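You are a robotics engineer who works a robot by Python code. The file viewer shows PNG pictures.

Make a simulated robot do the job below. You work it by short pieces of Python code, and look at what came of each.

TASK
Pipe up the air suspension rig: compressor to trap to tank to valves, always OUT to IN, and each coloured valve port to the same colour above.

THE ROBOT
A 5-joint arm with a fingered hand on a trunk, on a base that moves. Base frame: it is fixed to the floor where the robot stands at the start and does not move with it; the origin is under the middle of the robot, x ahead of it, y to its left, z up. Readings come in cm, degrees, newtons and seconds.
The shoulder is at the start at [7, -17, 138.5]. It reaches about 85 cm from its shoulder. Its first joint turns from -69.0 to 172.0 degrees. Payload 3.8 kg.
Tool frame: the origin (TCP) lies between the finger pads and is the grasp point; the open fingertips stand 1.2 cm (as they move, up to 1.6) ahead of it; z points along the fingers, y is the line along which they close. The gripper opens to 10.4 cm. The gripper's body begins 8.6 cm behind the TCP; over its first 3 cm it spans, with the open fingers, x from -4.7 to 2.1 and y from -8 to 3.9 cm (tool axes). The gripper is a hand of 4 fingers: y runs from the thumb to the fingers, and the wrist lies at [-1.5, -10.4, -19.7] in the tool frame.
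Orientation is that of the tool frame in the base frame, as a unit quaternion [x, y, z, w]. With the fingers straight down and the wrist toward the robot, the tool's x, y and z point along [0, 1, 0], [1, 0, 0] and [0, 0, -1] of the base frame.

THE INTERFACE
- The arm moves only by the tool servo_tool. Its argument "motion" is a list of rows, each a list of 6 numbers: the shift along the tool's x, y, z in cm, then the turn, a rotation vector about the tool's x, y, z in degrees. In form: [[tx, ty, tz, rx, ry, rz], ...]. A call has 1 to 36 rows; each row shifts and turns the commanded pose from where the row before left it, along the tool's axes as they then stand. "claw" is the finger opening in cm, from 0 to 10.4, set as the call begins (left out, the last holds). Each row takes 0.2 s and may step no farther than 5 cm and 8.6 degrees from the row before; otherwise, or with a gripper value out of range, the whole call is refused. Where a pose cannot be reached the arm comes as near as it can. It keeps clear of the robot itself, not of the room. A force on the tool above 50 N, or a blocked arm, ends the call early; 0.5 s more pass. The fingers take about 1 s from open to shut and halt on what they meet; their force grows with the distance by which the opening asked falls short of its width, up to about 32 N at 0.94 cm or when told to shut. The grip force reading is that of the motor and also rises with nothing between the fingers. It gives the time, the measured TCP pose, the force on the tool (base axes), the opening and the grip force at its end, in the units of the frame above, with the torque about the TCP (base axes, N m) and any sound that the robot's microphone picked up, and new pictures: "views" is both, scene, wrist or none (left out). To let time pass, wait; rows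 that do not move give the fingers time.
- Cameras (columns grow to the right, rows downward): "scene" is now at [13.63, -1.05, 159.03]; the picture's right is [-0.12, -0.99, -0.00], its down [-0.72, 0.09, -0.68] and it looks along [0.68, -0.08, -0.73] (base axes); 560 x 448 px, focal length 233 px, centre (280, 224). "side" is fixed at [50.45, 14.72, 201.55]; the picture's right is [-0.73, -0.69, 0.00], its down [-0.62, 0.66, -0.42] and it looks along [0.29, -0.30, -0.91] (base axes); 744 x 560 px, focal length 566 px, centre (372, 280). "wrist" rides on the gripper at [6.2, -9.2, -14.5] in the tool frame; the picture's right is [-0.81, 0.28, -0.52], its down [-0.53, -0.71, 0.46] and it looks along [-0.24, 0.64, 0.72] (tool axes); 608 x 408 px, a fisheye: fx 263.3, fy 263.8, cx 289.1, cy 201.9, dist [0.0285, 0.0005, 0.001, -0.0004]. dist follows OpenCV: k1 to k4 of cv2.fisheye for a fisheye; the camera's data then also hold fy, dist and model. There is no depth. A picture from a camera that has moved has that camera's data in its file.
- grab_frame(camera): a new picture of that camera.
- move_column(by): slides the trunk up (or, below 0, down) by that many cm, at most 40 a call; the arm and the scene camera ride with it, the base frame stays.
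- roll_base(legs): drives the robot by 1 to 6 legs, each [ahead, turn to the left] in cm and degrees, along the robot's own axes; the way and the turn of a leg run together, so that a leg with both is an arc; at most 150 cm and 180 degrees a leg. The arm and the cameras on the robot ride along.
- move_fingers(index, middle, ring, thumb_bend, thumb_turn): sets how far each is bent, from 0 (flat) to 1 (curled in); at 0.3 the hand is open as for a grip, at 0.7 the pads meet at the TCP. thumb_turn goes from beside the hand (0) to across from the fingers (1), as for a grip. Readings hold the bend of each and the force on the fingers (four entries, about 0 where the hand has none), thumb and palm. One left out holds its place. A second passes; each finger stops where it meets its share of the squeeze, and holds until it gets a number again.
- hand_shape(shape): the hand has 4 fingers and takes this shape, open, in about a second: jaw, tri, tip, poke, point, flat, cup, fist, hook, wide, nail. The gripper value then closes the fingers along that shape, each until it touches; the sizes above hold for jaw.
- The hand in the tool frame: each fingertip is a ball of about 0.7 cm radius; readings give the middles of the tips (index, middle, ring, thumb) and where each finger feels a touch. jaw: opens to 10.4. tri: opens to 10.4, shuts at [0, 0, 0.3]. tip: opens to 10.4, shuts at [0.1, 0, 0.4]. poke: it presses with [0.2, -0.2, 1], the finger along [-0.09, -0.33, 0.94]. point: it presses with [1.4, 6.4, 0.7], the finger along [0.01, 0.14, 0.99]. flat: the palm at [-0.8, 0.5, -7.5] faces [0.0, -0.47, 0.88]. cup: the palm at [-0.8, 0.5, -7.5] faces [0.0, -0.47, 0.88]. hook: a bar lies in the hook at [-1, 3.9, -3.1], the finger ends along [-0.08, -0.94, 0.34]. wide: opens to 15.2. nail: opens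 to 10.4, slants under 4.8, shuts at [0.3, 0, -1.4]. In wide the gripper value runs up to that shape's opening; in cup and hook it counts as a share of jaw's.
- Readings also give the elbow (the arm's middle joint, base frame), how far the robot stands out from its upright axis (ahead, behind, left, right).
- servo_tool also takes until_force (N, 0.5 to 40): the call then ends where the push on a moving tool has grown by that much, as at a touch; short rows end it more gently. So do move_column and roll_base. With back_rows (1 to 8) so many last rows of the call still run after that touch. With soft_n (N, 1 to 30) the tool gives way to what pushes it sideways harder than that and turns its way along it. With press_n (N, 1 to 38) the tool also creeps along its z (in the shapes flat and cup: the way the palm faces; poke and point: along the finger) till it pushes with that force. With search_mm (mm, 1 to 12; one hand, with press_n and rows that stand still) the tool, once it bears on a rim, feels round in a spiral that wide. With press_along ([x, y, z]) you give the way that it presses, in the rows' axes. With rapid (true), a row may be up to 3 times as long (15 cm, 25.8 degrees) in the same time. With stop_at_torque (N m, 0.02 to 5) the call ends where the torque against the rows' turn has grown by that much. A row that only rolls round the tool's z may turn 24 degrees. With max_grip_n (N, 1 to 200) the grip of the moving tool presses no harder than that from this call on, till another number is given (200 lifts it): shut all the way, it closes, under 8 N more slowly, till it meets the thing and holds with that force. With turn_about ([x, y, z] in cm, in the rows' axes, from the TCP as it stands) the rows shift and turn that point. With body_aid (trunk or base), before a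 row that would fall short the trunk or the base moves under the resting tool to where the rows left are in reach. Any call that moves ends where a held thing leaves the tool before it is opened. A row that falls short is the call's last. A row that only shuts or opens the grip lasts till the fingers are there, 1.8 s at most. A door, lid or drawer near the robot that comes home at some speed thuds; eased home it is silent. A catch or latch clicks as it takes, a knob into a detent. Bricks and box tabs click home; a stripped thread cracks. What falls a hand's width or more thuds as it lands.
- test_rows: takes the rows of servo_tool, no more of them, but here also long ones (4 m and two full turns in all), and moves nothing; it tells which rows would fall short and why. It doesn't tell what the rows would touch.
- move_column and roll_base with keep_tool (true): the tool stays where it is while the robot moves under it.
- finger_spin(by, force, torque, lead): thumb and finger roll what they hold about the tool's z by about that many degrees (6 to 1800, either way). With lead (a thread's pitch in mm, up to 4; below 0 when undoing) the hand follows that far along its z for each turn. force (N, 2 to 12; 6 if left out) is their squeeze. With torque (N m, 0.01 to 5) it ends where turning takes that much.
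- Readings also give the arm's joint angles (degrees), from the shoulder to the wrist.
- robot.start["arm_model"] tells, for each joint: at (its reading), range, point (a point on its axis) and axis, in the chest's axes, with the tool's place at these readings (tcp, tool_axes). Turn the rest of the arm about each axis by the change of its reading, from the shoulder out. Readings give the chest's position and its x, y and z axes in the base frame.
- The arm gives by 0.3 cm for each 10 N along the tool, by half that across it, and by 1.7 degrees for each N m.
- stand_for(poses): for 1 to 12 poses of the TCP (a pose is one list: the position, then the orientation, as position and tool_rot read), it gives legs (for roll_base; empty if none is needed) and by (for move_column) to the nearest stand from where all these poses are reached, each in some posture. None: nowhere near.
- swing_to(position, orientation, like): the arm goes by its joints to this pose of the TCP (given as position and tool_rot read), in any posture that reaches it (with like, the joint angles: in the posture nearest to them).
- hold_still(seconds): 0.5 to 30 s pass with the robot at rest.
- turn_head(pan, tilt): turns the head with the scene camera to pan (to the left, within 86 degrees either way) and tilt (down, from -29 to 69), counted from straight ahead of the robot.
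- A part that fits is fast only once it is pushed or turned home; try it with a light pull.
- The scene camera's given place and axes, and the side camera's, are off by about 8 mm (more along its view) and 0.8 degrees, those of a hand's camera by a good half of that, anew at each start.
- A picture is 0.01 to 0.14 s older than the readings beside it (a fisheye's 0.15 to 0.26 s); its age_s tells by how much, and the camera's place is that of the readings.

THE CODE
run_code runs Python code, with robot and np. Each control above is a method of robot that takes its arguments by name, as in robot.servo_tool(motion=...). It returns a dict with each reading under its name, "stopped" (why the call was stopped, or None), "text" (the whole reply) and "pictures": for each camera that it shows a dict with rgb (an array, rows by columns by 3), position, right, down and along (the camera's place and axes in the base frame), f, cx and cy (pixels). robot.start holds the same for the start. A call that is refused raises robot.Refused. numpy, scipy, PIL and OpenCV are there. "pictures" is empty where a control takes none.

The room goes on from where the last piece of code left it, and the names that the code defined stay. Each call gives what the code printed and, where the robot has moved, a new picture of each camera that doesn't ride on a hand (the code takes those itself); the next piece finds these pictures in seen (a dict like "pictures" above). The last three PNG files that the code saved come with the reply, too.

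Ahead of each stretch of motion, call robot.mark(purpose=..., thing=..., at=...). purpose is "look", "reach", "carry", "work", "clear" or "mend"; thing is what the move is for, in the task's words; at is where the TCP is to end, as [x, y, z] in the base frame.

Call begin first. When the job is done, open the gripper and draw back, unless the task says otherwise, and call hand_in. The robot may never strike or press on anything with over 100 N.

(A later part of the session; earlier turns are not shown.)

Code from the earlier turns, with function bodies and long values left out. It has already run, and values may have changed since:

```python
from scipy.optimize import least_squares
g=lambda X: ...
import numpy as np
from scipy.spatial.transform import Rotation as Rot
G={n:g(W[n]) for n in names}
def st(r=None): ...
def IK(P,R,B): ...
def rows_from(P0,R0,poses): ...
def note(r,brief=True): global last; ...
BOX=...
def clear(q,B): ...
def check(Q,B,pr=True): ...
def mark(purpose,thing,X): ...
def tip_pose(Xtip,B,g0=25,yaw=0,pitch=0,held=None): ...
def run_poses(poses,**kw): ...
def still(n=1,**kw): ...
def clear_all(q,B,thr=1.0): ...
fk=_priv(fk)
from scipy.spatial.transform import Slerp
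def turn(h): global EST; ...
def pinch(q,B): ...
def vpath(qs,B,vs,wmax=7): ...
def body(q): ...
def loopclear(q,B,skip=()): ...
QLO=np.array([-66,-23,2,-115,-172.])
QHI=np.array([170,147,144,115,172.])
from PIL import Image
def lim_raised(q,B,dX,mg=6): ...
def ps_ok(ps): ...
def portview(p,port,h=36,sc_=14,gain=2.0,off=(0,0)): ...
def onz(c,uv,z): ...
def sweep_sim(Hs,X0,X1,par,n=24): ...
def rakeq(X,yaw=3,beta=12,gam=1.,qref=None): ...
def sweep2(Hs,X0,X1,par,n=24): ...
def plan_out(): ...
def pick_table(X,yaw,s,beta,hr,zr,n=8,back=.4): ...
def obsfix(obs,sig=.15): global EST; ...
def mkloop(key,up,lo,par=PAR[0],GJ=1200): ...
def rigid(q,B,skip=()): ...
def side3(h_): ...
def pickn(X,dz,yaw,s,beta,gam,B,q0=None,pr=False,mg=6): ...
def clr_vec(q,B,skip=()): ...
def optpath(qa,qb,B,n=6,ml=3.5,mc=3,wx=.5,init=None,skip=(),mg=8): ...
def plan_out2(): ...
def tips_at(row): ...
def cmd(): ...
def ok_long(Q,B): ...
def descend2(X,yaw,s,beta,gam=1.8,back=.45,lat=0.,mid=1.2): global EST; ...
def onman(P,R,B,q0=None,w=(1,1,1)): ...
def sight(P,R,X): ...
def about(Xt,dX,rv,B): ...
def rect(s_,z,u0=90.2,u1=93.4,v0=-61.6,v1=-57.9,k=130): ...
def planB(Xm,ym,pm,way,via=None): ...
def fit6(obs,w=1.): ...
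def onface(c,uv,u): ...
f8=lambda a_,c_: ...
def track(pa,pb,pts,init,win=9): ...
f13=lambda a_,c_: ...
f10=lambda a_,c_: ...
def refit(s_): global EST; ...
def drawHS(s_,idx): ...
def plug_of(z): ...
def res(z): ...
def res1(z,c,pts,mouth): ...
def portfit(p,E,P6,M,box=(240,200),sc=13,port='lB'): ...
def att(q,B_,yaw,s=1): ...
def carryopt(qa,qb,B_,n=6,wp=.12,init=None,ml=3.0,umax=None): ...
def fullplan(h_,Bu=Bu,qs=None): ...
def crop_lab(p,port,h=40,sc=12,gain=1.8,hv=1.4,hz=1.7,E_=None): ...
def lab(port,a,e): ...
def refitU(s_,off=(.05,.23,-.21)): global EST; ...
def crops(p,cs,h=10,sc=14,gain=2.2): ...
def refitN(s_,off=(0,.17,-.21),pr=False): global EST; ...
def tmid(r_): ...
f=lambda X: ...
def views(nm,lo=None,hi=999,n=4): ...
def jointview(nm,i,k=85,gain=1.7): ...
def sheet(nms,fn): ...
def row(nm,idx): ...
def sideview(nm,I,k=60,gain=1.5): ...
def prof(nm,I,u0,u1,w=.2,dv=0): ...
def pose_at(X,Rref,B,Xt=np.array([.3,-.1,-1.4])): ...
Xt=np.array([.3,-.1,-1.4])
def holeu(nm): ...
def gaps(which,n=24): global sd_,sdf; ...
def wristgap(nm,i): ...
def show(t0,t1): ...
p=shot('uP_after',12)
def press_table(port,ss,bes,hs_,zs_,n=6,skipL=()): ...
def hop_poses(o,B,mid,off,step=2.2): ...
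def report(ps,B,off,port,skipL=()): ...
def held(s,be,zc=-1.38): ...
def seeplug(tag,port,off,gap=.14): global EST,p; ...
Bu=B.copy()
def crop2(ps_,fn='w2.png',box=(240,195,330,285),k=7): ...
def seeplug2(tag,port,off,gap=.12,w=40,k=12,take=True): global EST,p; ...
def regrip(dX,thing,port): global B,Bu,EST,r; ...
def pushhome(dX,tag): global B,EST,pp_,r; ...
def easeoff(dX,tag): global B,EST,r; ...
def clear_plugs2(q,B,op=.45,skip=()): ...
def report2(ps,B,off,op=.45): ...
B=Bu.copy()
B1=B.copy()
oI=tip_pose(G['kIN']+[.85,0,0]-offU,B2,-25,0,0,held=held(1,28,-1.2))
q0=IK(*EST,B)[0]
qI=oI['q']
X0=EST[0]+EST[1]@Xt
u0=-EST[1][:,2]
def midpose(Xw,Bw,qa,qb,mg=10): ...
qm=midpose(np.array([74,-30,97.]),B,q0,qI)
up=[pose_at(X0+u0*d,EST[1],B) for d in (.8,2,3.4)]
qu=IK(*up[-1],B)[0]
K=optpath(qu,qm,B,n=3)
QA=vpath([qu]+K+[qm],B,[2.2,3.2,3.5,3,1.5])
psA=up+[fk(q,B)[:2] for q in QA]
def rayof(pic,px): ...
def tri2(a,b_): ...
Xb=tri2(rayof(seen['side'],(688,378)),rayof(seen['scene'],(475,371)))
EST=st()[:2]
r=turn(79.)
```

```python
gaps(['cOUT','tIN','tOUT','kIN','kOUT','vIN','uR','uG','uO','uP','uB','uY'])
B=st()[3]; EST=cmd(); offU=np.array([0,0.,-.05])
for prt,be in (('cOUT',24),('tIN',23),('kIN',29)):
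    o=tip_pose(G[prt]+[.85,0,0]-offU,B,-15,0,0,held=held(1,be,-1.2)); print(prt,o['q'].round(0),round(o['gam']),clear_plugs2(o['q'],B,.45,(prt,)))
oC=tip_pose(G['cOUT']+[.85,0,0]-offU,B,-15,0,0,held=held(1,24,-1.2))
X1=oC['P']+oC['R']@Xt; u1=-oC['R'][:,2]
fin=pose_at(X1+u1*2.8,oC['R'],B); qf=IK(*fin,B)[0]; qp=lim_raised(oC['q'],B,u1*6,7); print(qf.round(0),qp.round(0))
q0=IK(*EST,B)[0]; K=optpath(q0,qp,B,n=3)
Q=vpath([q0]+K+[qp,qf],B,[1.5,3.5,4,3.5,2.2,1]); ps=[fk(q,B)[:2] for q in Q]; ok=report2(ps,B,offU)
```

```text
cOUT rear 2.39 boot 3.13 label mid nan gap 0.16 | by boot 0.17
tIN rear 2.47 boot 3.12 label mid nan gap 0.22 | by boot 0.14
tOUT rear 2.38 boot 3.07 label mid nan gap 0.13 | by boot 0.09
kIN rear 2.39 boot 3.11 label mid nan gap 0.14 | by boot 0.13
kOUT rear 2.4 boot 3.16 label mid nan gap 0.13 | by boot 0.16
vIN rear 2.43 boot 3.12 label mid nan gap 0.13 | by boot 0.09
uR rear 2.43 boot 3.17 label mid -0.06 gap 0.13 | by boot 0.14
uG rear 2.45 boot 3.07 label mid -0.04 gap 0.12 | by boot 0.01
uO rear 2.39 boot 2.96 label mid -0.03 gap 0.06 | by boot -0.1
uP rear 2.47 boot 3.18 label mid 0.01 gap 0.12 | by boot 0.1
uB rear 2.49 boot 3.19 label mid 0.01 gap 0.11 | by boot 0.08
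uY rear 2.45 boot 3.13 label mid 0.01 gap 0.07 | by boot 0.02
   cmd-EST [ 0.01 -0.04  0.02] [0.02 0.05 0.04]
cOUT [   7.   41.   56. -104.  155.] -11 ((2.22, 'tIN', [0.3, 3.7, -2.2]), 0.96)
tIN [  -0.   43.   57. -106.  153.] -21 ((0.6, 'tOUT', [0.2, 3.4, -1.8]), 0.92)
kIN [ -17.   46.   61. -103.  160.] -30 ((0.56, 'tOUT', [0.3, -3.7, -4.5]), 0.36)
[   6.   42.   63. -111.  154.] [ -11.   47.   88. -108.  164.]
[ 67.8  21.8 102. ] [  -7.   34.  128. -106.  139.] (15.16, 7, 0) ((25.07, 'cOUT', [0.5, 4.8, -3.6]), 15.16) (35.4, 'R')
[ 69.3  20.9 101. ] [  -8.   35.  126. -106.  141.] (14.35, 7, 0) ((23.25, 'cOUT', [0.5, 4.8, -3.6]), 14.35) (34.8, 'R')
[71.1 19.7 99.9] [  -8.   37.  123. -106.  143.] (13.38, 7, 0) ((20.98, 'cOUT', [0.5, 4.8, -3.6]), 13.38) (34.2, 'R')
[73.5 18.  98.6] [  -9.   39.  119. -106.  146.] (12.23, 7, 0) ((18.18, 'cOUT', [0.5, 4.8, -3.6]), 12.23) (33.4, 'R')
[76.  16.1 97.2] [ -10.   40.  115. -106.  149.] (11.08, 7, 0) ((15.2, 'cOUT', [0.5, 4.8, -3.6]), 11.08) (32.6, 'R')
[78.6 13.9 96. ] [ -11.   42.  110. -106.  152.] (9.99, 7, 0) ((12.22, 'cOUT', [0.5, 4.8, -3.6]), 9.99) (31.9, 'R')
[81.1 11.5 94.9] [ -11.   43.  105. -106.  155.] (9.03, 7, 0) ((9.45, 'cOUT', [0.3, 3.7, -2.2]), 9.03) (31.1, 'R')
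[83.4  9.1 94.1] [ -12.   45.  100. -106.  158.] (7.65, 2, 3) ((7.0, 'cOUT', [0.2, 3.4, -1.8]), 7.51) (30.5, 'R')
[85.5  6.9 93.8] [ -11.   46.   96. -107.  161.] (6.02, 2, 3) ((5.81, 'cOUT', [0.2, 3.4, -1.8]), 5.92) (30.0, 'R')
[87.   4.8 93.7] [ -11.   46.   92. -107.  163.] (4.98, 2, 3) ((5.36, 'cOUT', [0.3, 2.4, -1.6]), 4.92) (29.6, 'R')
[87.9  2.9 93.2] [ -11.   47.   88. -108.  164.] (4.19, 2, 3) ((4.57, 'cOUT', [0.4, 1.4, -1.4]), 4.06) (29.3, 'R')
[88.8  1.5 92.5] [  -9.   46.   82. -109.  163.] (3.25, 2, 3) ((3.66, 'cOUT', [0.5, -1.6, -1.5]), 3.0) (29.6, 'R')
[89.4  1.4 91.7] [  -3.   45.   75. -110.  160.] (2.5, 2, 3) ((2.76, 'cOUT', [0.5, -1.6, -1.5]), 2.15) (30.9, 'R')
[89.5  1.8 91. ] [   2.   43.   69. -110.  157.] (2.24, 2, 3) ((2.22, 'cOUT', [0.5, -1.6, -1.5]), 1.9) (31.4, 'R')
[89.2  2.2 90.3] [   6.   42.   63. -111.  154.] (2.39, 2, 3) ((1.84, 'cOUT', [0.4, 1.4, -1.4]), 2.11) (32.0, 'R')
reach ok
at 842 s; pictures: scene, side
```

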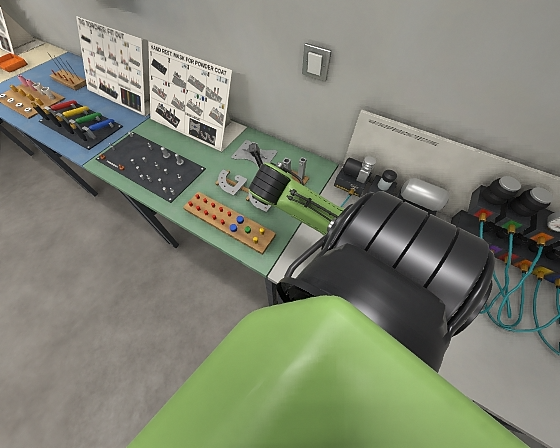

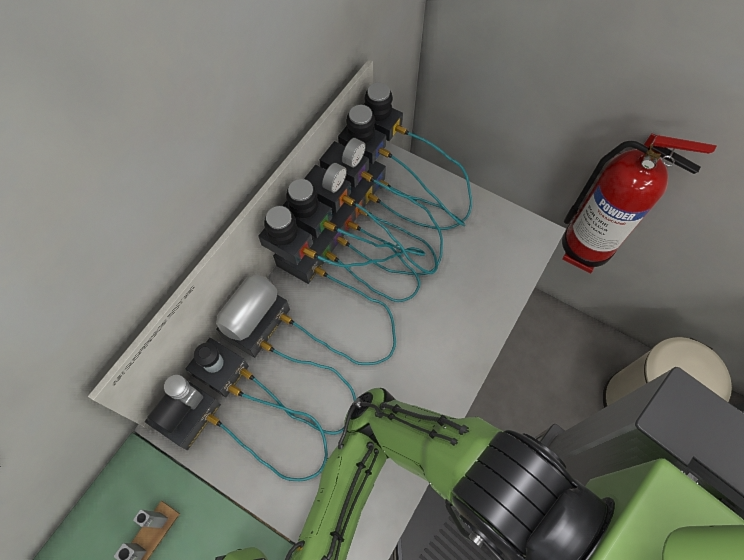

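```python
oC=tip_pose(G['cOUT']+[.85,0,0]-offU,B,-15,0,0,held=held(1,27,-1.2))
X1=oC['P']+oC['R']@Xt; u1=-oC['R'][:,2]
qf=lim_raised(oC['q'],B,u1*3.2,6); print(oC['q'].round(0),qf.round(0))
K=optpath(q0,qf,B,n=4,mc=4)
Q=vpath([q0]+K+[qf],B,[1.5,3.5,4,3.5,2.2,1]); ps=[fk(q,B)[:2] for q in Q]; ok=report2(ps,B,offU)
```

```text
[   5.   42.   60. -103.  158.] [  -1.   43.   73. -109.  161.]
[ 67.7  21.9 101.8] [  -7.   33.  128. -106.  139.] (14.94, 7, 0) ((25.06, 'cOUT', [0.5, 4.8, -3.6]), 14.94) (35.5, 'R')
[ 69.   21.1 100.5] [  -7.   34.  125. -106.  141.] (13.8, 7, 0) ((23.15, 'cOUT', [0.5, 4.8, -3.6]), 13.8) (35.2, 'R')
[70.8 19.9 98.9] [  -7.   35.  121. -106.  143.] (12.36, 7, 0) ((20.67, 'cOUT', [0.5, 4.8, -3.6]), 12.29) (34.8, 'R')
[73.1 18.4 97. ] [  -7.   36.  116. -106.  146.] (10.62, 2, 0) ((17.65, 'cOUT', [0.5, 4.8, -3.6]), 10.53) (34.3, 'R')
[75.4 16.6 95. ] [  -7.   37.  110. -106.  149.] (8.84, 2, 0) ((14.41, 'cOUT', [0.5, 4.8, -3.6]), 8.77) (33.8, 'R')
[77.7 14.5 93.3] [  -7.   38.  104. -106.  152.] (7.23, 2, 0) ((11.18, 'cOUT', [0.5, 4.8, -3.6]), 7.18) (33.3, 'R')
[79.9 12.4 91.8] [  -7.   38.   99. -106.  155.] (5.94, 2, 0) ((8.25, 'cOUT', [0.5, 4.8, -3.6]), 5.91) (32.9, 'R')
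[81.8 10.4 90.7] [  -6.   39.   93. -106.  157.] (4.98, 2, 0) ((5.8, 'cOUT', [0.4, 4.4, -3.2]), 4.89) (32.6, 'R')
[83.3  8.7 90. ] [  -5.   39.   88. -106.  158.] (4.38, 2, 0) ((3.79, 'cOUT', [0.3, 3.7, -2.2]), 4.22) (32.3, 'R')
[84.7  7.2 89.6] [  -4.   40.   85. -106.  159.] (4.05, 9, 0) ((2.24, 'cOUT', [0.2, 3.4, -1.8]), 3.93) (32.1, 'R')
[85.8  5.9 89.6] [  -4.   41.   81. -107.  160.] (3.89, 9, 0) ((1.52, 'cOUT', [0.2, 3.4, -1.8]), 3.87) (32.0, 'R')
[86.8  4.7 89.7] [  -3.   41.   79. -107.  160.] (3.92, 9, 0) ((1.56, 'cOUT', [0.3, 2.4, -1.6]), 3.89) (31.9, 'R')
[87.6  3.7 90. ] [  -2.   42.   76. -108.  161.] (3.6, 2, 3) ((1.67, 'cOUT', [0.4, 1.4, -1.4]), 3.56) (31.8, 'R')
[88.3  2.9 90.3] [  -2.   43.   74. -108.  161.] (3.03, 2, 3) ((1.78, 'cOUT', [0.4, 1.4, -1.4]), 2.99) (31.7, 'R')
[88.9  2.2 90.6] [  -1.   43.   73. -109.  161.] (2.59, 2, 3) ((2.07, 'cOUT', [0.4, 1.4, -1.4]), 2.45) (31.6, 'R')
reach ok
at 842 s; pictures: scene, side
```

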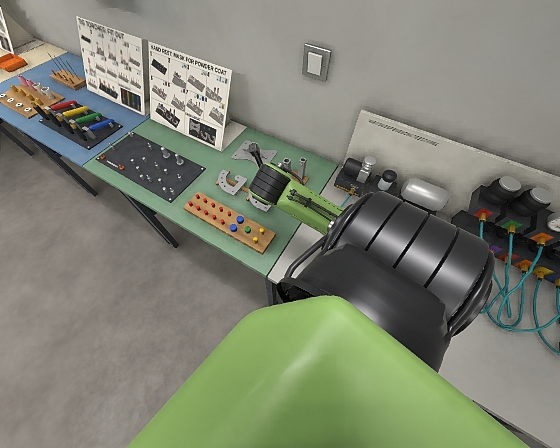

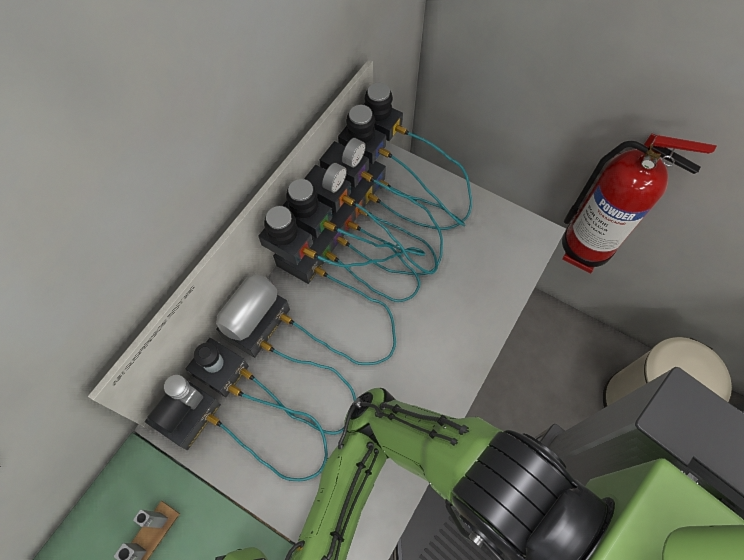

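```python
for a_,b_ in (((143,518),(302,160)),((125,552),(286,161))):
    print(g(tri2(rayof(seen['side'],a_),rayof(seen['scene'],b_))).round(1))
BOX=np.vstack([BOX,[80,96,13,30,85,98.]]) if len(BOX)==15 else BOX
qv=midpose(np.array([80.5,11.,98.]),B,q0,qf,mg=6); qv2=lim_raised(oC['q'],B,u1*6+[0,1,0],6); print(qv.round(0),qv2.round(0))
qv=(q0*.4+qf*.6); qv=lim_raised(qv,B,np.array([80.5,11.,97.5])-pinch(qv,B),6)
Q=vpath([q0,qv,qf],B,[1.5,4,1]); ps=[fk(q,B)[:2] for q in Q]; ok=report2(ps,B,offU)
```

```text
[88.1 22.5 94.4]
[88.6 29.3 89.9]
[ -13.   47.  111. -109.  150.] [  -9.   46.   87. -109.  165.]
[ 67.6  21.4 102.4] [  -8.   34.  130. -106.  140.] (8.96, 1, 15) ((25.16, 'cOUT', [0.5, 4.8, -3.6]), 8.81) (35.1, 'R')
[ 68.7  20.3 101.9] [  -9.   36.  129. -106.  142.] (7.96, 1, 15) ((23.68, 'cOUT', [0.5, 4.8, -3.6]), 7.81) (34.3, 'R')
[ 70.1  19.2 101.4] [ -10.   38.  128. -107.  145.] (6.79, 1, 15) ((22.08, 'cOUT', [0.5, 4.8, -3.6]), 6.65) (33.6, 'R')
[ 71.7  17.9 101. ] [ -11.   40.  126. -107.  148.] (5.47, 1, 15) ((20.36, 'cOUT', [0.5, 4.8, -3.6]), 5.33) (32.9, 'R')
[ 73.5  16.6 100.4] [ -12.   42.  124. -108.  151.] (4.06, 1, 15) ((18.53, 'cOUT', [0.5, 4.8, -3.6]), 3.82) (32.3, 'R')
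[75.7 15.1 99.8] [ -13.   44.  121. -108.  154.] (2.17, 2, 15) ((16.57, 'cOUT', [0.5, 4.8, -3.6]), 1.99) (31.7, 'R')
[78.  13.5 99. ] [ -13.   45.  117. -109.  156.] (1.6, 2, 15) ((14.43, 'cOUT', [0.4, 4.4, -3.2]), 0.86) (31.2, 'R')
[80.4 11.4 97.6] [ -14.   46.  111. -109.  158.] (1.11, 9, 15) ((11.65, 'cOUT', [0.2, 3.4, -1.8]), -0.21) (30.7, 'R')
[82.6  9.3 96. ] [ -13.   46.  105. -109.  159.] (-0.31, 9, 15) ((8.86, 'cOUT', [0.2, 3.4, -1.8]), -0.59) (30.4, 'R')
[84.6  7.6 94.8] [ -11.   46.   98. -109.  160.] (1.13, 9, 15) ((7.01, 'cOUT', [0.2, 3.4, -1.8]), 0.84) (30.4, 'R')
[86.3  6.2 93.9] [  -9.   45.   92. -109.  160.] (2.4, 9, 15) ((5.79, 'cOUT', [0.2, 3.4, -1.8]), 2.1) (30.5, 'R')
[87.5  5.  93. ] [  -7.   45.   86. -109.  161.] (2.17, 15, 15) ((4.67, 'cOUT', [0.3, 2.4, -1.6]), 2.17) (30.8, 'R')
[88.3  3.8 92.1] [  -5.   44.   81. -109.  161.] (1.06, 15, 15) ((3.54, 'cOUT', [0.4, 1.4, -1.4]), 1.06) (31.0, 'R')
[88.7  2.9 91.3] [  -3.   44.   77. -109.  161.] (0.34, 15, 15) ((2.66, 'cOUT', [0.4, 1.4, -1.4]), 0.34) (31.3, 'R')
[88.9  2.2 90.6] [  -1.   43.   73. -109.  161.] (-0.05, 15, 15) ((2.07, 'cOUT', [0.4, 1.4, -1.4]), -0.05) (31.6, 'R')
reach ok
at 842 s; pictures: scene, side
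```

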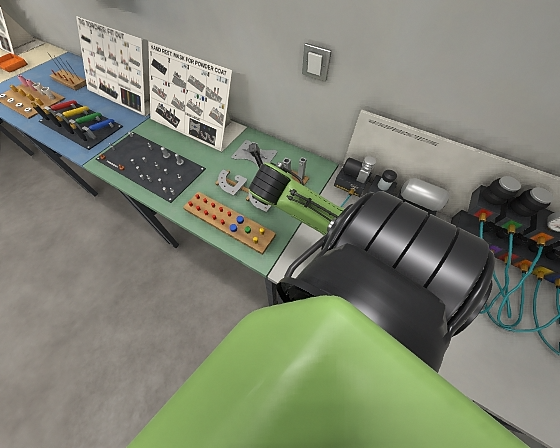

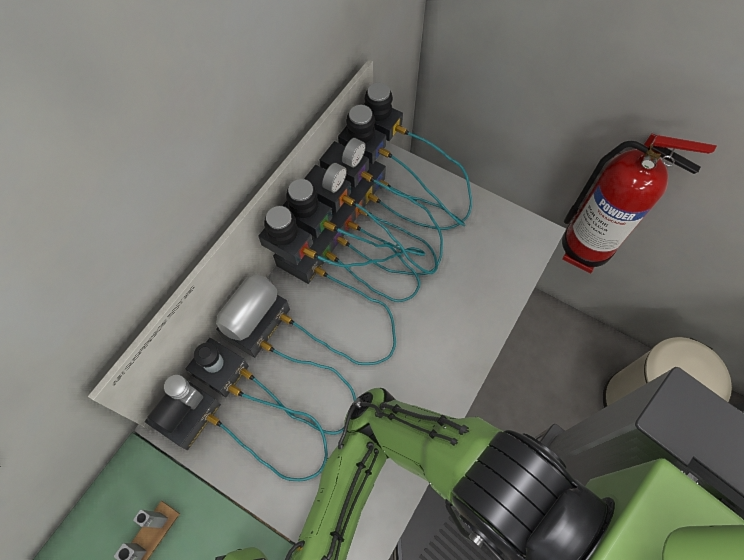

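```python
for px in [(163,502),(179,514),(150,527),(131,560)]:
    o_,d_=rayof(seen['side'],px); print(px,g(o_+d_*(86-o_[2])/d_[2]).round(1))
for px in [(143,518),(125,552)]:
    o_,d_=rayof(seen['side'],px); print(px,[g(o_+d_*(z_-o_[2])/d_[2]).round(1) for z_ in (92,95,98)])
BOX[15]=[84.5,91.5,19.5,32,85,97]
ok=report2(ps,B,offU); print(clear(oC['q'],B),clear_all(oC['q'],B,4))
Image.fromarray(seen['side']['rgb']).crop((90,440,290,560)).resize((1000,600),Image.BICUBIC).save('s1.png')
```

```text
(163, 502) [89.7 19.5 86. ]
(179, 514) [85.7 19.5 86. ]
(150, 527) [88.9 24.1 86. ]
(131, 560) [88.2 30.2 86. ]
(143, 518) [array([89. , 22.6, 92. ]), array([88. , 22.1, 95. ]), array([87. , 21.6, 98. ])]
(125, 552) [array([88.1, 28.4, 92. ]), array([87.1, 27.8, 95. ]), array([86.1, 27.1, 98. ])]
[ 67.6  21.4 102.4] [  -8.   34.  130. -106.  140.] (13.57, 1, 15) ((25.16, 'cOUT', [0.5, 4.8, -3.6]), 13.43) (35.1, 'R')
[ 68.7  20.3 101.9] [  -9.   36.  129. -106.  142.] (12.77, 1, 15) ((23.68, 'cOUT', [0.5, 4.8, -3.6]), 12.65) (34.3, 'R')
[ 70.1  19.2 101.4] [ -10.   38.  128. -107.  145.] (11.99, 1, 15) ((22.08, 'cOUT', [0.5, 4.8, -3.6]), 11.87) (33.6, 'R')
[ 71.7  17.9 101. ] [ -11.   40.  126. -107.  148.] (11.07, 2, 15) ((20.36, 'cOUT', [0.5, 4.8, -3.6]), 10.88) (32.9, 'R')
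[ 73.5  16.6 100.4] [ -12.   42.  124. -108.  151.] (10.04, 2, 15) ((18.53, 'cOUT', [0.5, 4.8, -3.6]), 9.94) (32.3, 'R')
[75.7 15.1 99.8] [ -13.   44.  121. -108.  154.] (9.35, 2, 15) ((16.57, 'cOUT', [0.5, 4.8, -3.6]), 9.22) (31.7, 'R')
[78.  13.5 99. ] [ -13.   45.  117. -109.  156.] (9.23, 9, 15) ((14.43, 'cOUT', [0.4, 4.4, -3.2]), 8.37) (31.2, 'R')
[80.4 11.4 97.6] [ -14.   46.  111. -109.  158.] (7.57, 9, 15) ((11.65, 'cOUT', [0.2, 3.4, -1.8]), 7.5) (30.7, 'R')
[82.6  9.3 96. ] [ -13.   46.  105. -109.  159.] (7.26, 9, 15) ((8.86, 'cOUT', [0.2, 3.4, -1.8]), 7.09) (30.4, 'R')
[84.6  7.6 94.8] [ -11.   46.   98. -109.  160.] (7.24, 2, 3) ((7.01, 'cOUT', [0.2, 3.4, -1.8]), 7.14) (30.4, 'R')
[86.3  6.2 93.9] [  -9.   45.   92. -109.  160.] (5.61, 2, 3) ((5.79, 'cOUT', [0.2, 3.4, -1.8]), 5.54) (30.5, 'R')
[87.5  5.  93. ] [  -7.   45.   86. -109.  161.] (4.35, 2, 3) ((4.67, 'cOUT', [0.3, 2.4, -1.6]), 4.28) (30.8, 'R')
[88.3  3.8 92.1] [  -5.   44.   81. -109.  161.] (3.43, 2, 3) ((3.54, 'cOUT', [0.4, 1.4, -1.4]), 3.29) (31.0, 'R')
[88.7  2.9 91.3] [  -3.   44.   77. -109.  161.] (2.85, 2, 3) ((2.66, 'cOUT', [0.4, 1.4, -1.4]), 2.68) (31.3, 'R')
[88.9  2.2 90.6] [  -1.   43.   73. -109.  161.] (2.59, 2, 3) ((2.07, 'cOUT', [0.4, 1.4, -1.4]), 2.45) (31.6, 'R')
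reach ok
(1.18, 2, 3) [(0, 3, 3.35), (1, 3, 1.66), (2, 3, 1.18), (4, 3, 2.78), (5, 3, 2.66), (7, 0, 2.87), (8, 0, 2.89), (9, 3, 1.3), (10, 3, 2.23), (11, 3, 3.94), (16, 15, 2.21)]
at 842 s; pictures: scene, side, s1.png
```

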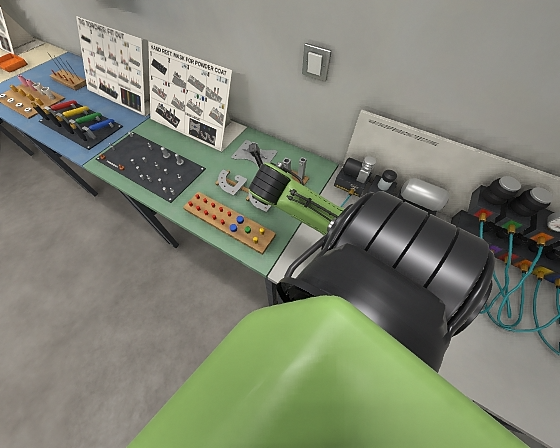

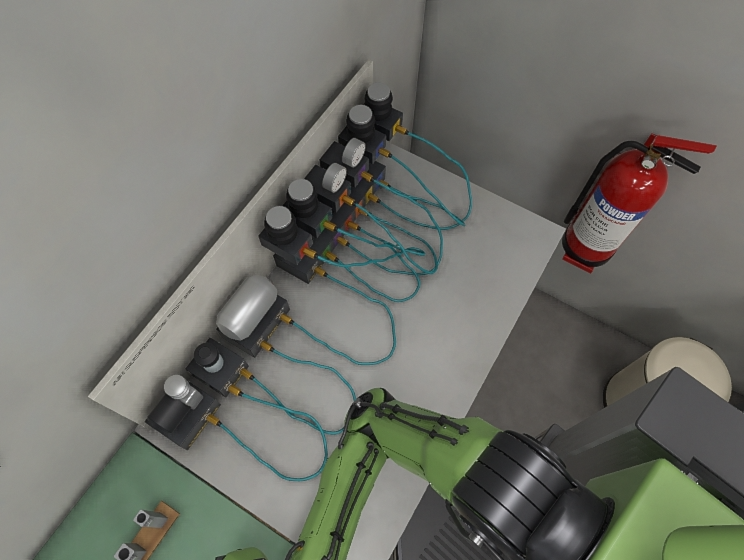

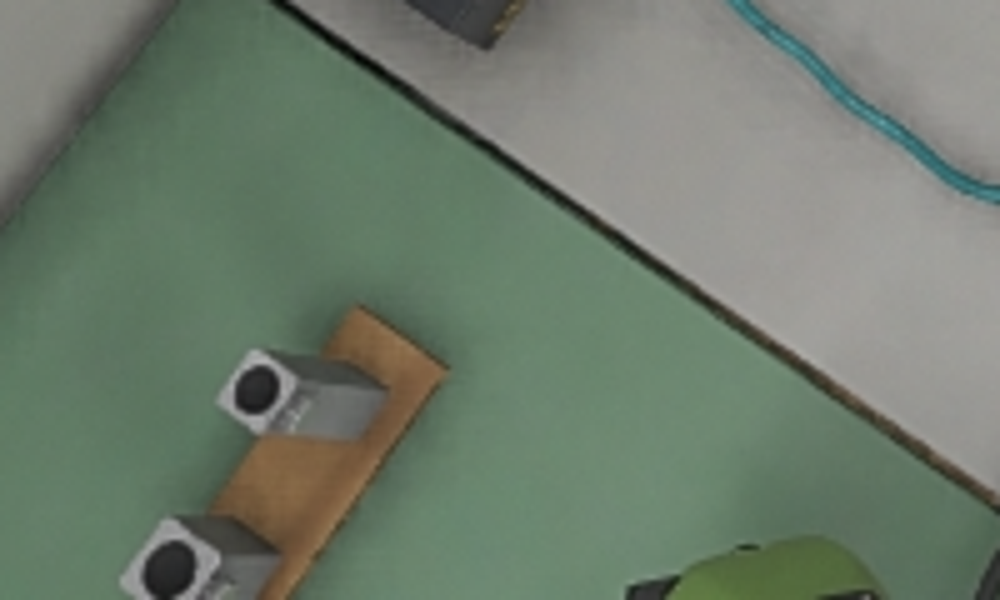

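```python
mark('reach','compressor OUT plug',oC['P'])
r=run_poses(ps+ps[-1:]); seeplug2('cOUT1','cOUT',offU,gap=.1)
Image.fromarray(np.clip(p['rgb']*1.4,0,255).astype(np.uint8)).crop((200,60,400,300)).resize((1000,1200),Image.BICUBIC).save('w1.png')
```

```text
t=845.7 stop=None P=[89.37  1.9  89.27] q=[  -1.4   43.4   72.7 -108.7  160.9] B=[ 24.15 -12.15  79.9  137.05] F=[ 0.4 -0.7 -0.1] w=2.32 gf=0.0 {"joints allow a turn about the tool's z of": [0.0, 0.0]}
   err [ 0.01  0.05 -0.03] [-0.05 -0.11 -0.07]
expected Ct [0.35 0.07 2.15]
centre px (475, 481) px per cm of +u,+v,+z: [array([-160,  -52]), array([-64, 128]), array([   6, -108])]
at 846 s; pictures: scene, side, w2.png, w1.png
```

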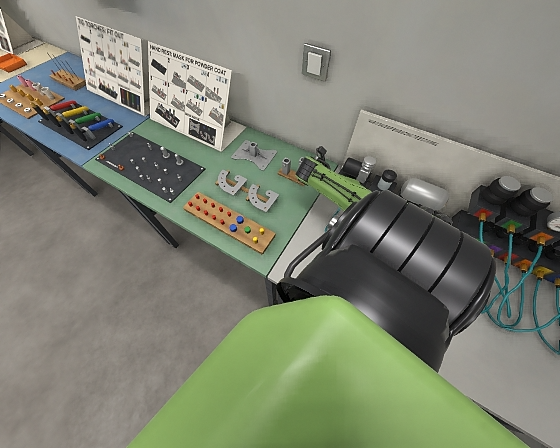

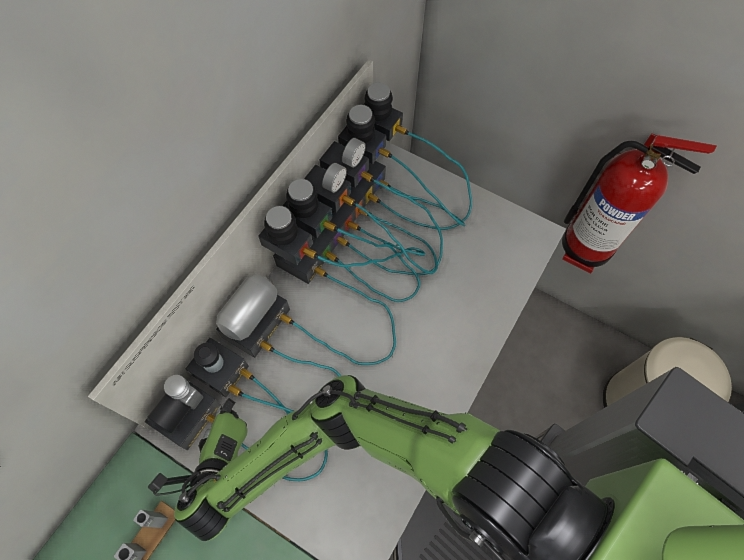

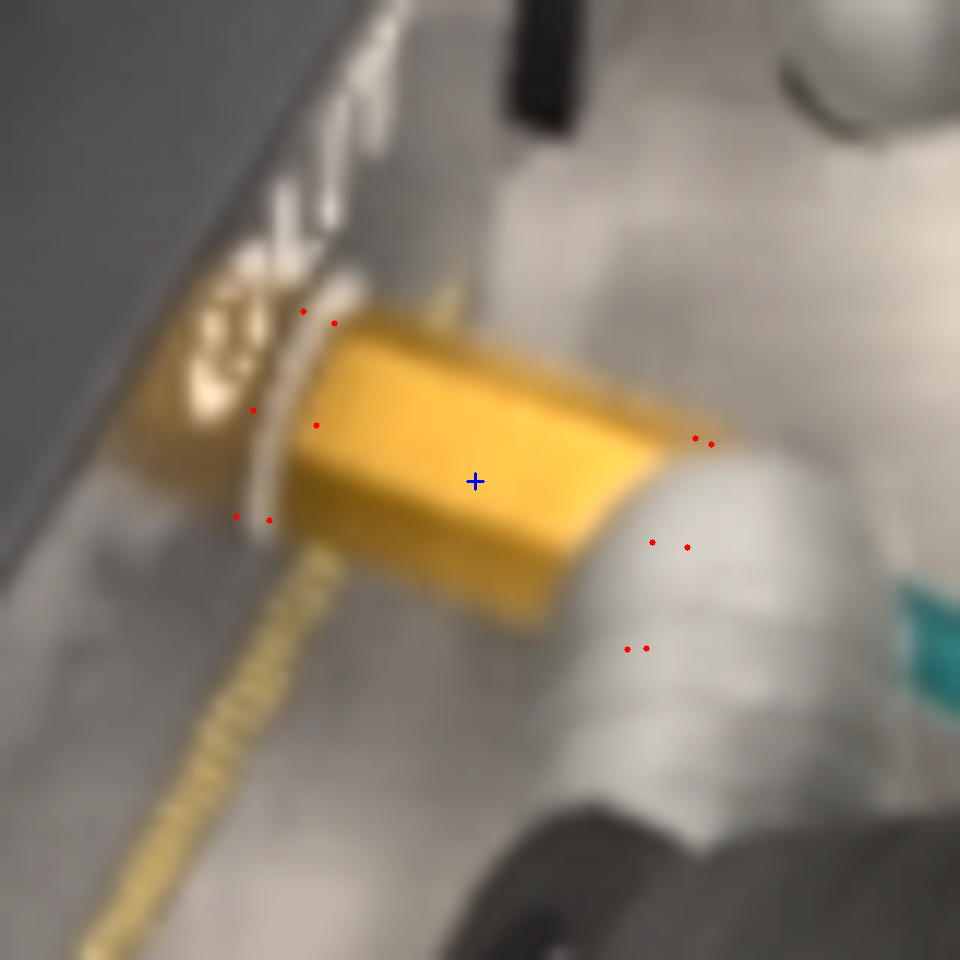

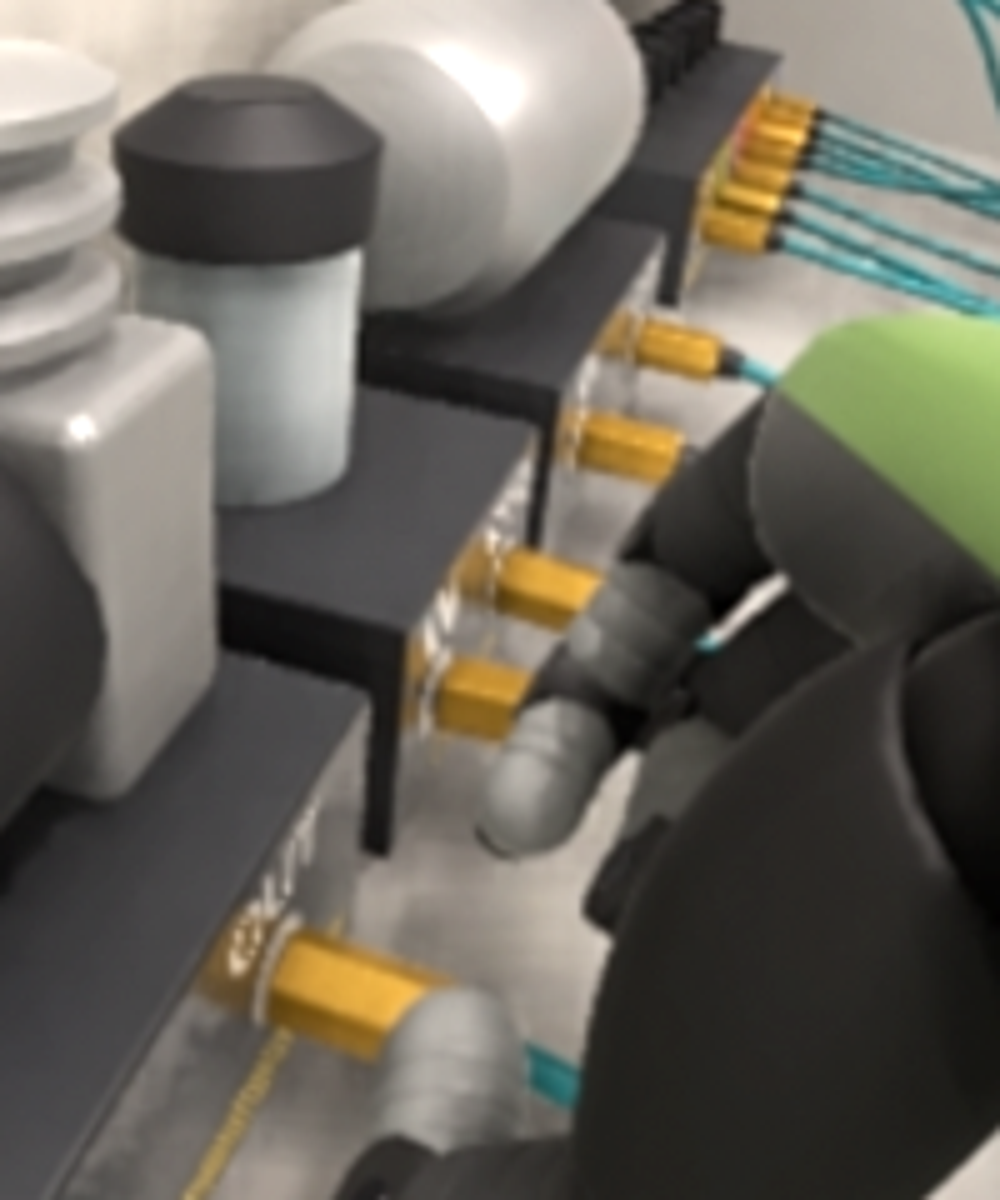

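```python
EST=cmd(); B=st()[3]; offU=np.array([.06,.04,-.05])
oC=tip_pose(G['cOUT']+[.85,0,0]-offU,B,-15,0,0,held=held(1,27,-1.2)); X1=oC['P']+oC['R']@Xt; X0=EST[0]+EST[1]@Xt
sl=Slerp([0,1],Rot.from_matrix([EST[1],oC['R']]))
ps=[pose_at(X0+(X1-X0)*f,sl(f).as_matrix(),B) for f in (.25,.5,.72,.9,1)]
ok=report2(ps,B,offU); assert ok
r=run_poses(ps+ps[-1:]); seeplug2('cOUT2','cOUT',offU,gap=.1)
```

```text
cmd-EST [-0.02 -0.05  0.01] [0.04 0.12 0.08]
[89.2  2.  89.9] [   0.   43.   70. -108.  160.] (2.17, 2, 3) ((1.36, 'cOUT', [0.4, 1.4, -1.4]), 2.09) (31.8, 'R')
[89.6  1.9 89.2] [   2.   42.   66. -106.  159.] (1.86, 2, 3) ((0.78, 'cOUT', [0.4, 1.4, -1.4]), 1.75) (31.8, 'R')
[89.9  1.8 88.6] [   3.   42.   63. -105.  159.] (1.58, 2, 3) ((0.38, 'cOUT', [0.4, 1.4, -1.4]), 1.43) (31.9, 'R')
[90.1  1.7 88.1] [   4.   42.   61. -104.  158.] (1.35, 2, 3) ((0.16, 'cOUT', [0.4, 1.4, -1.4]), 1.16) (31.9, 'R')
[90.3  1.6 87.8] [   5.   42.   59. -103.  158.] (1.23, 2, 3) ((-0.04, 'cOUT', [-2.5, 0.0, -3.9]), 1.02) (32.0, 'R')
reach ok
t=847.2 stop=None P=[90.68  1.36 86.38] q=[   4.6   41.7   59.7 -102.9  158.4] B=[ 24.15 -12.15  79.9  137.05] F=[-0.4 -0.2  0.6] w=2.32 gf=0.0 {"joints allow a turn about the tool's z of": [0.0, 0.0]}
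   err [ 0.04  0.08 -0.11] [-0.09 -0.24  0.07]
expected Ct [ 0.62  0.02 -1.11]
centre px (481, 484) px per cm of +u,+v,+z: [array([-194,  -60]), array([-54, 144]), array([  30, -136])]
at 847 s; pictures: scene, side, w2.png
```

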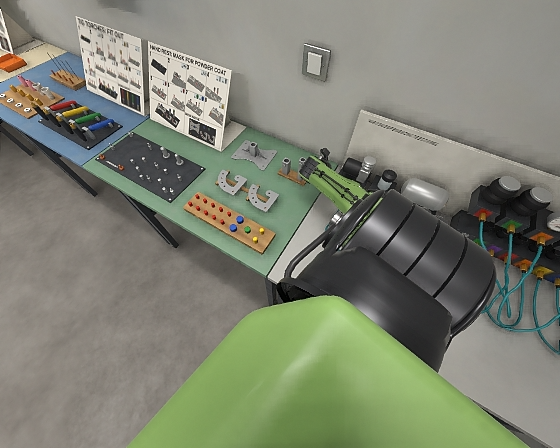

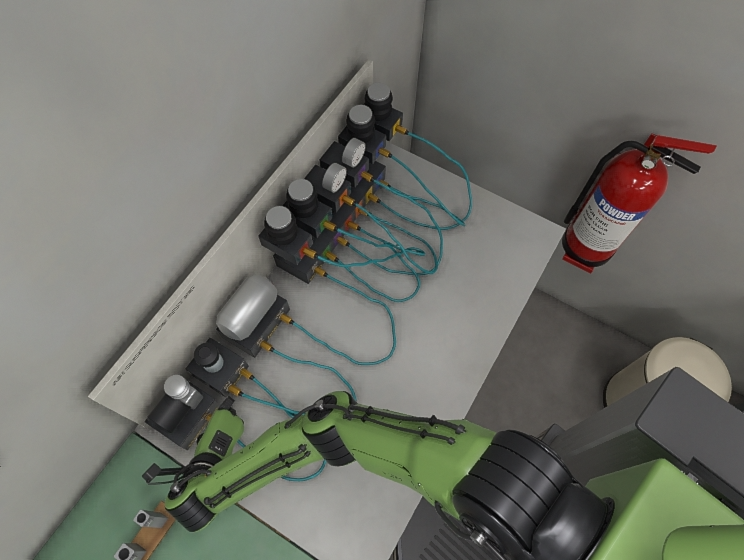

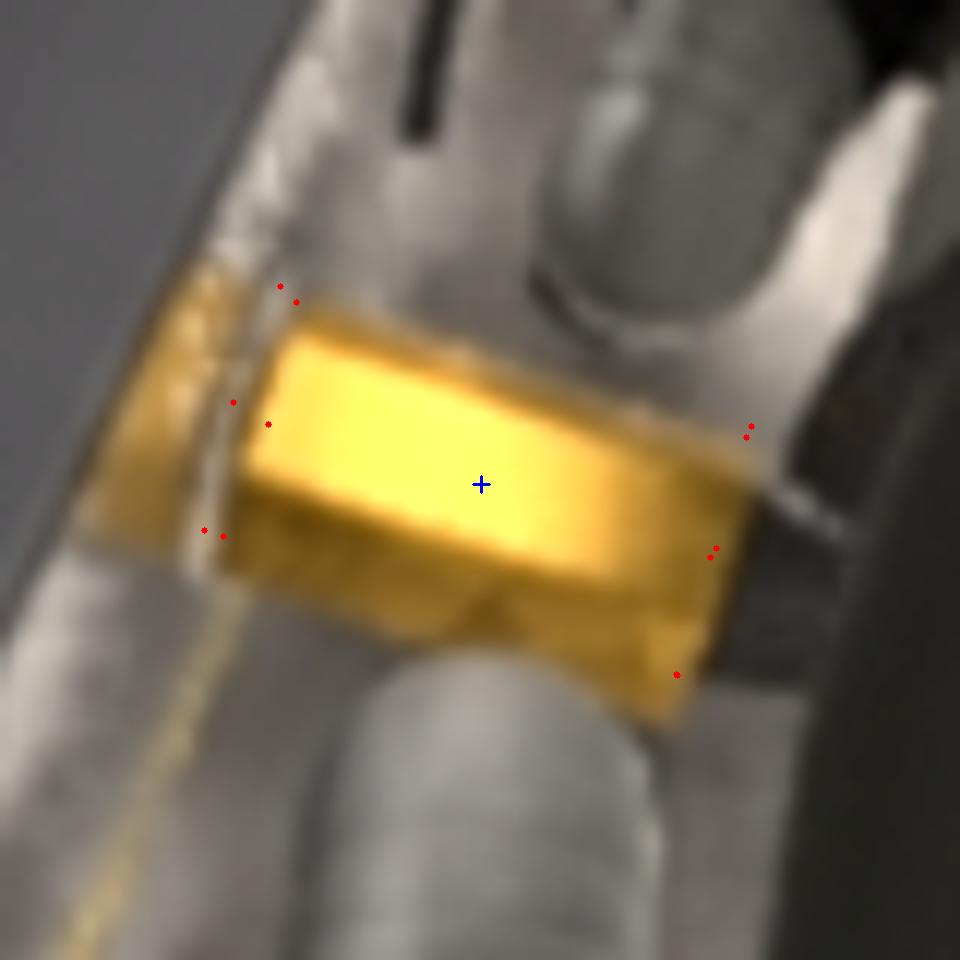

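```python
regrip([0,.01,-.02],'compressor OUT plug','cOUT')
```

```text
cmd-EST [-0.07 -0.05  0.1 ] [ 0.09  0.24 -0.09]
t=848.9 stop=None P=[90.58  1.41 86.38] q=[   4.7   41.7   59.8 -102.9  158.4] B=[ 24.1  -12.16  79.91 137.05] F=[-0.5  0.3  1.5] w=0.6 gf=32.3 {'mean force': [-0.1, -0.4, 0.42], 'touch': [[0.33, 0.52, -1.05], None, None, [0.31, -0.78, -1.02]], "joints allow a turn about the tool's z of": [0.0, 0.0]}
   err [-0.02  0.08 -0.08] [ 0.04 -0.37  0.16]
[27.4, 0.0, 0.1, 0.0, 26.8, 0.0]
at 849 s; pictures: scene, side
```

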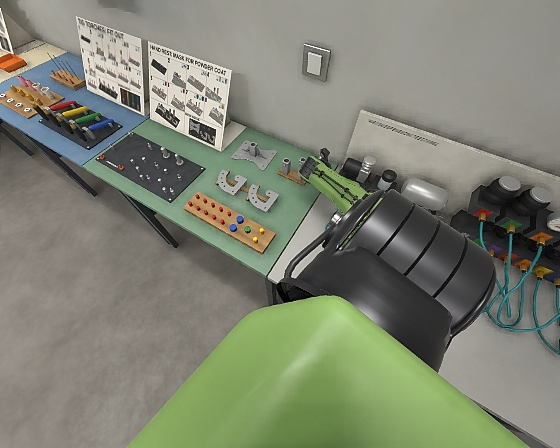

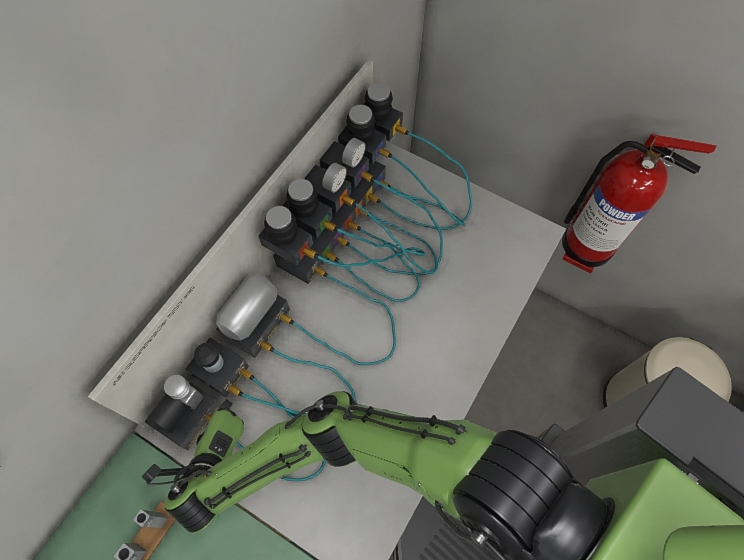

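```python
pushhome([.88,-.08,.08],'cOUT')
```

```text
cmd-EST [ 0.07 -0.05  0.04] [-0.02  0.13 -0.04]
t=850.4 stop=None P=[90.85  1.28 86.56] q=[   5.2   41.9   58.5 -102.   157.8] B=[ 23.82 -12.04  79.91 136.97] F=[-16.5   0.6   0.1] w=0.57 gf=31.9 {'mean force': [-15.64, -2.62, -0.05], 'touch': [[0.13, 0.53, -1.07], None, None, [0.19, -0.81, -0.93]], "joints allow a turn about the tool's z of": [0.0, 0.0]}
   err [-0.7   0.05  0.02] [-0.27 -0.25  0.22]
at 850 s; pictures: scene, side, w2.png
```

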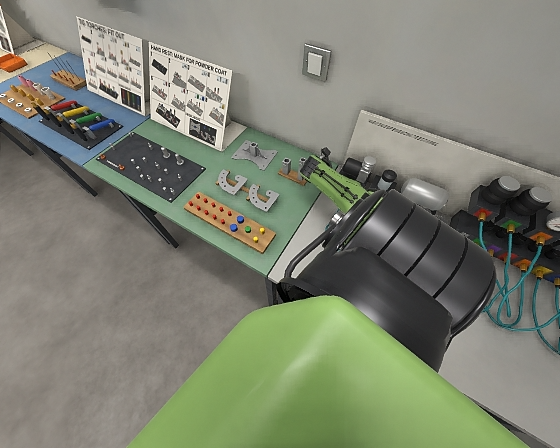

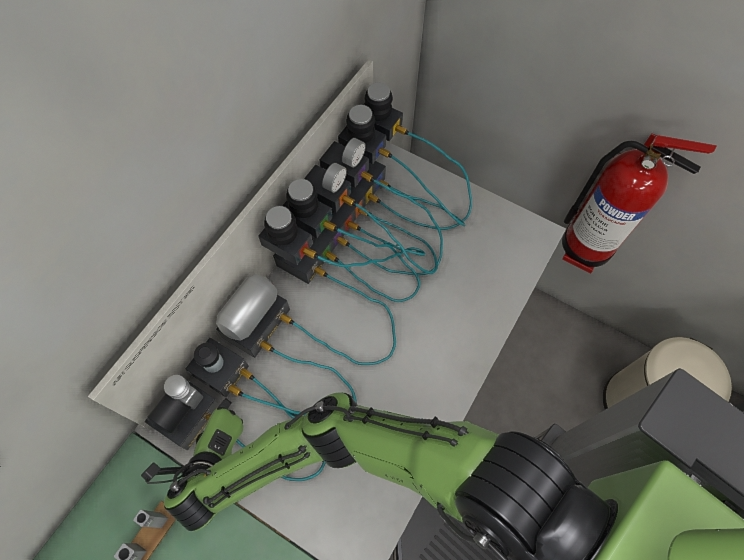

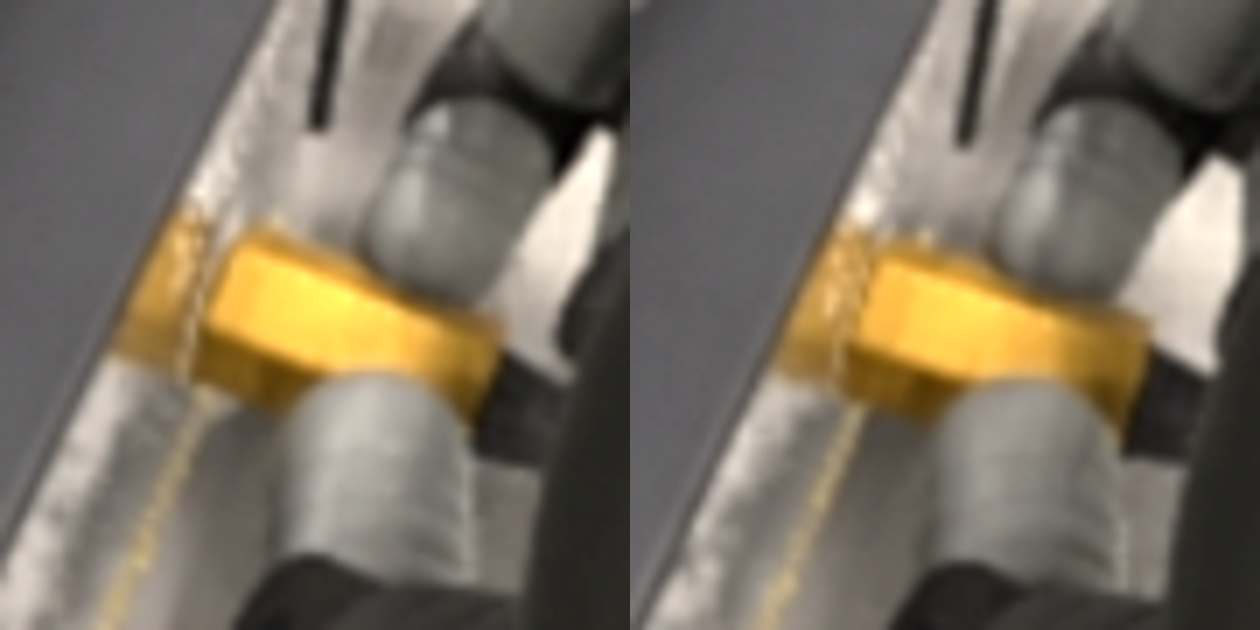

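```python
easeoff([-.74,-.03,-.06],'cOUT')
B=Bu.copy(); EST=cmd(); offU=np.array([.12,-.05,-.05])
oT=tip_pose(G['tIN']+[.85,0,0]-offU,B,-20,0,0,held=held(1,23,-1.2)); print(oT['q'].round(0),oT['gam'])
q0=IK(*EST,B)[0]; u0=-EST[1][:,2]; u1=-oT['R'][:,2]; X0=EST[0]+EST[1]@Xt; X1=oT['P']+oT['R']@Xt
qf=lim_raised(oT['q'],B,u1*2.9,5)
Kq=[q0,lim_raised(q0,B,u0*1.4,5),lim_raised(q0,B,u0*2.9+[0,-.8,0],5),lim_raised((q0+oT['q'])/2,B,np.array([-1.4,.3,3.5]),5),qf]
Q=vpath(Kq,B,[.9,1.5,1.8,1.8,1.]); ps=[fk(q,B)[:2] for q in Q]
ok=report2(ps,B,offU)
for f in (.7,.4,.2,0):
    q_=oT['q']+(qf-oT['q'])*f; print(f,clear_plugs2(q_,B,.6,('tIN',)))
```

```text
t=851.6 stop=None P=[90.79  1.38 86.47] q=[   4.7   41.8   59.6 -102.7  158.3] B=[ 24.03 -12.01  79.89 137.06] F=[-0.1 -0.5  0.4] w=0.53 gf=32.2 {'mean force': [-1.64, 0.79, 0.98], 'touch': [[0.23, 0.52, -1.08], None, None, [0.32, -0.79, -0.96]], "joints allow a turn about the tool's z of": [0.0, 0.0]}
   err [-0.02  0.18 -0.02] [ 0.16 -0.37  0.14]
   cmd-EST [-0.01 -0.    0.05] [-0.08  0.16 -0.1 ]
[  -0.   43.   57. -106.  153.] -20.59409582155163
[90.   1.8 88.7] [   4.   42.   62. -105.  158.] (1.43, 2, 3) ((0.52, 'cOUT', [0.4, 1.4, -1.4]), 1.21) (31.8, 'R')
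[89.4  1.6 89.8] [   2.   43.   66. -108.  159.] (2.03, 2, 3) ((1.18, 'cOUT', [0.5, -1.6, -1.5]), 1.81) (31.4, 'R')
[89.1  0.6 90.7] [  -2.   44.   72. -110.  160.] (2.39, 2, 3) ((1.65, 'cOUT', [0.5, -1.6, -1.5]), 2.16) (30.2, 'R')
[89.  -0.9 91.2] [  -7.   45.   76. -110.  160.] (2.52, 2, 5) ((1.84, 'cOUT', [0.3, -2.9, -1.8]), 2.26) (28.7, 'R')
[89.  -2.3 90.9] [  -9.   45.   76. -110.  159.] (2.47, 2, 5) ((1.39, 'cOUT', [0.2, -4.1, -2.2]), 2.24) (27.5, 'R')
[89.1 -3.3 90.6] [  -9.   45.   74. -110.  158.] (2.28, 2, 5) ((1.12, 'cOUT', [0.2, -4.1, -2.2]), 2.1) (26.7, 'R')
[89.2 -4.2 90.3] [  -9.   45.   73. -110.  157.] (2.14, 2, 5) ((1.28, 'cOUT', [0.2, -4.1, -2.2]), 1.99) (25.9, 'R')
reach ok
0.7 ((0.76, 'cOUT', [0.2, -4.2, -2.2]), 1.64)
0.4 ((0.65, 'cOUT', [0.2, -4.2, -2.2]), 1.33)
0.2 ((0.7, 'cOUT', [0.2, -4.1, -3.0]), 1.16)
0 ((0.6, 'tOUT', [0.2, 3.5, -1.8]), 1.01)
at 852 s; pictures: scene, side, w2.png
```

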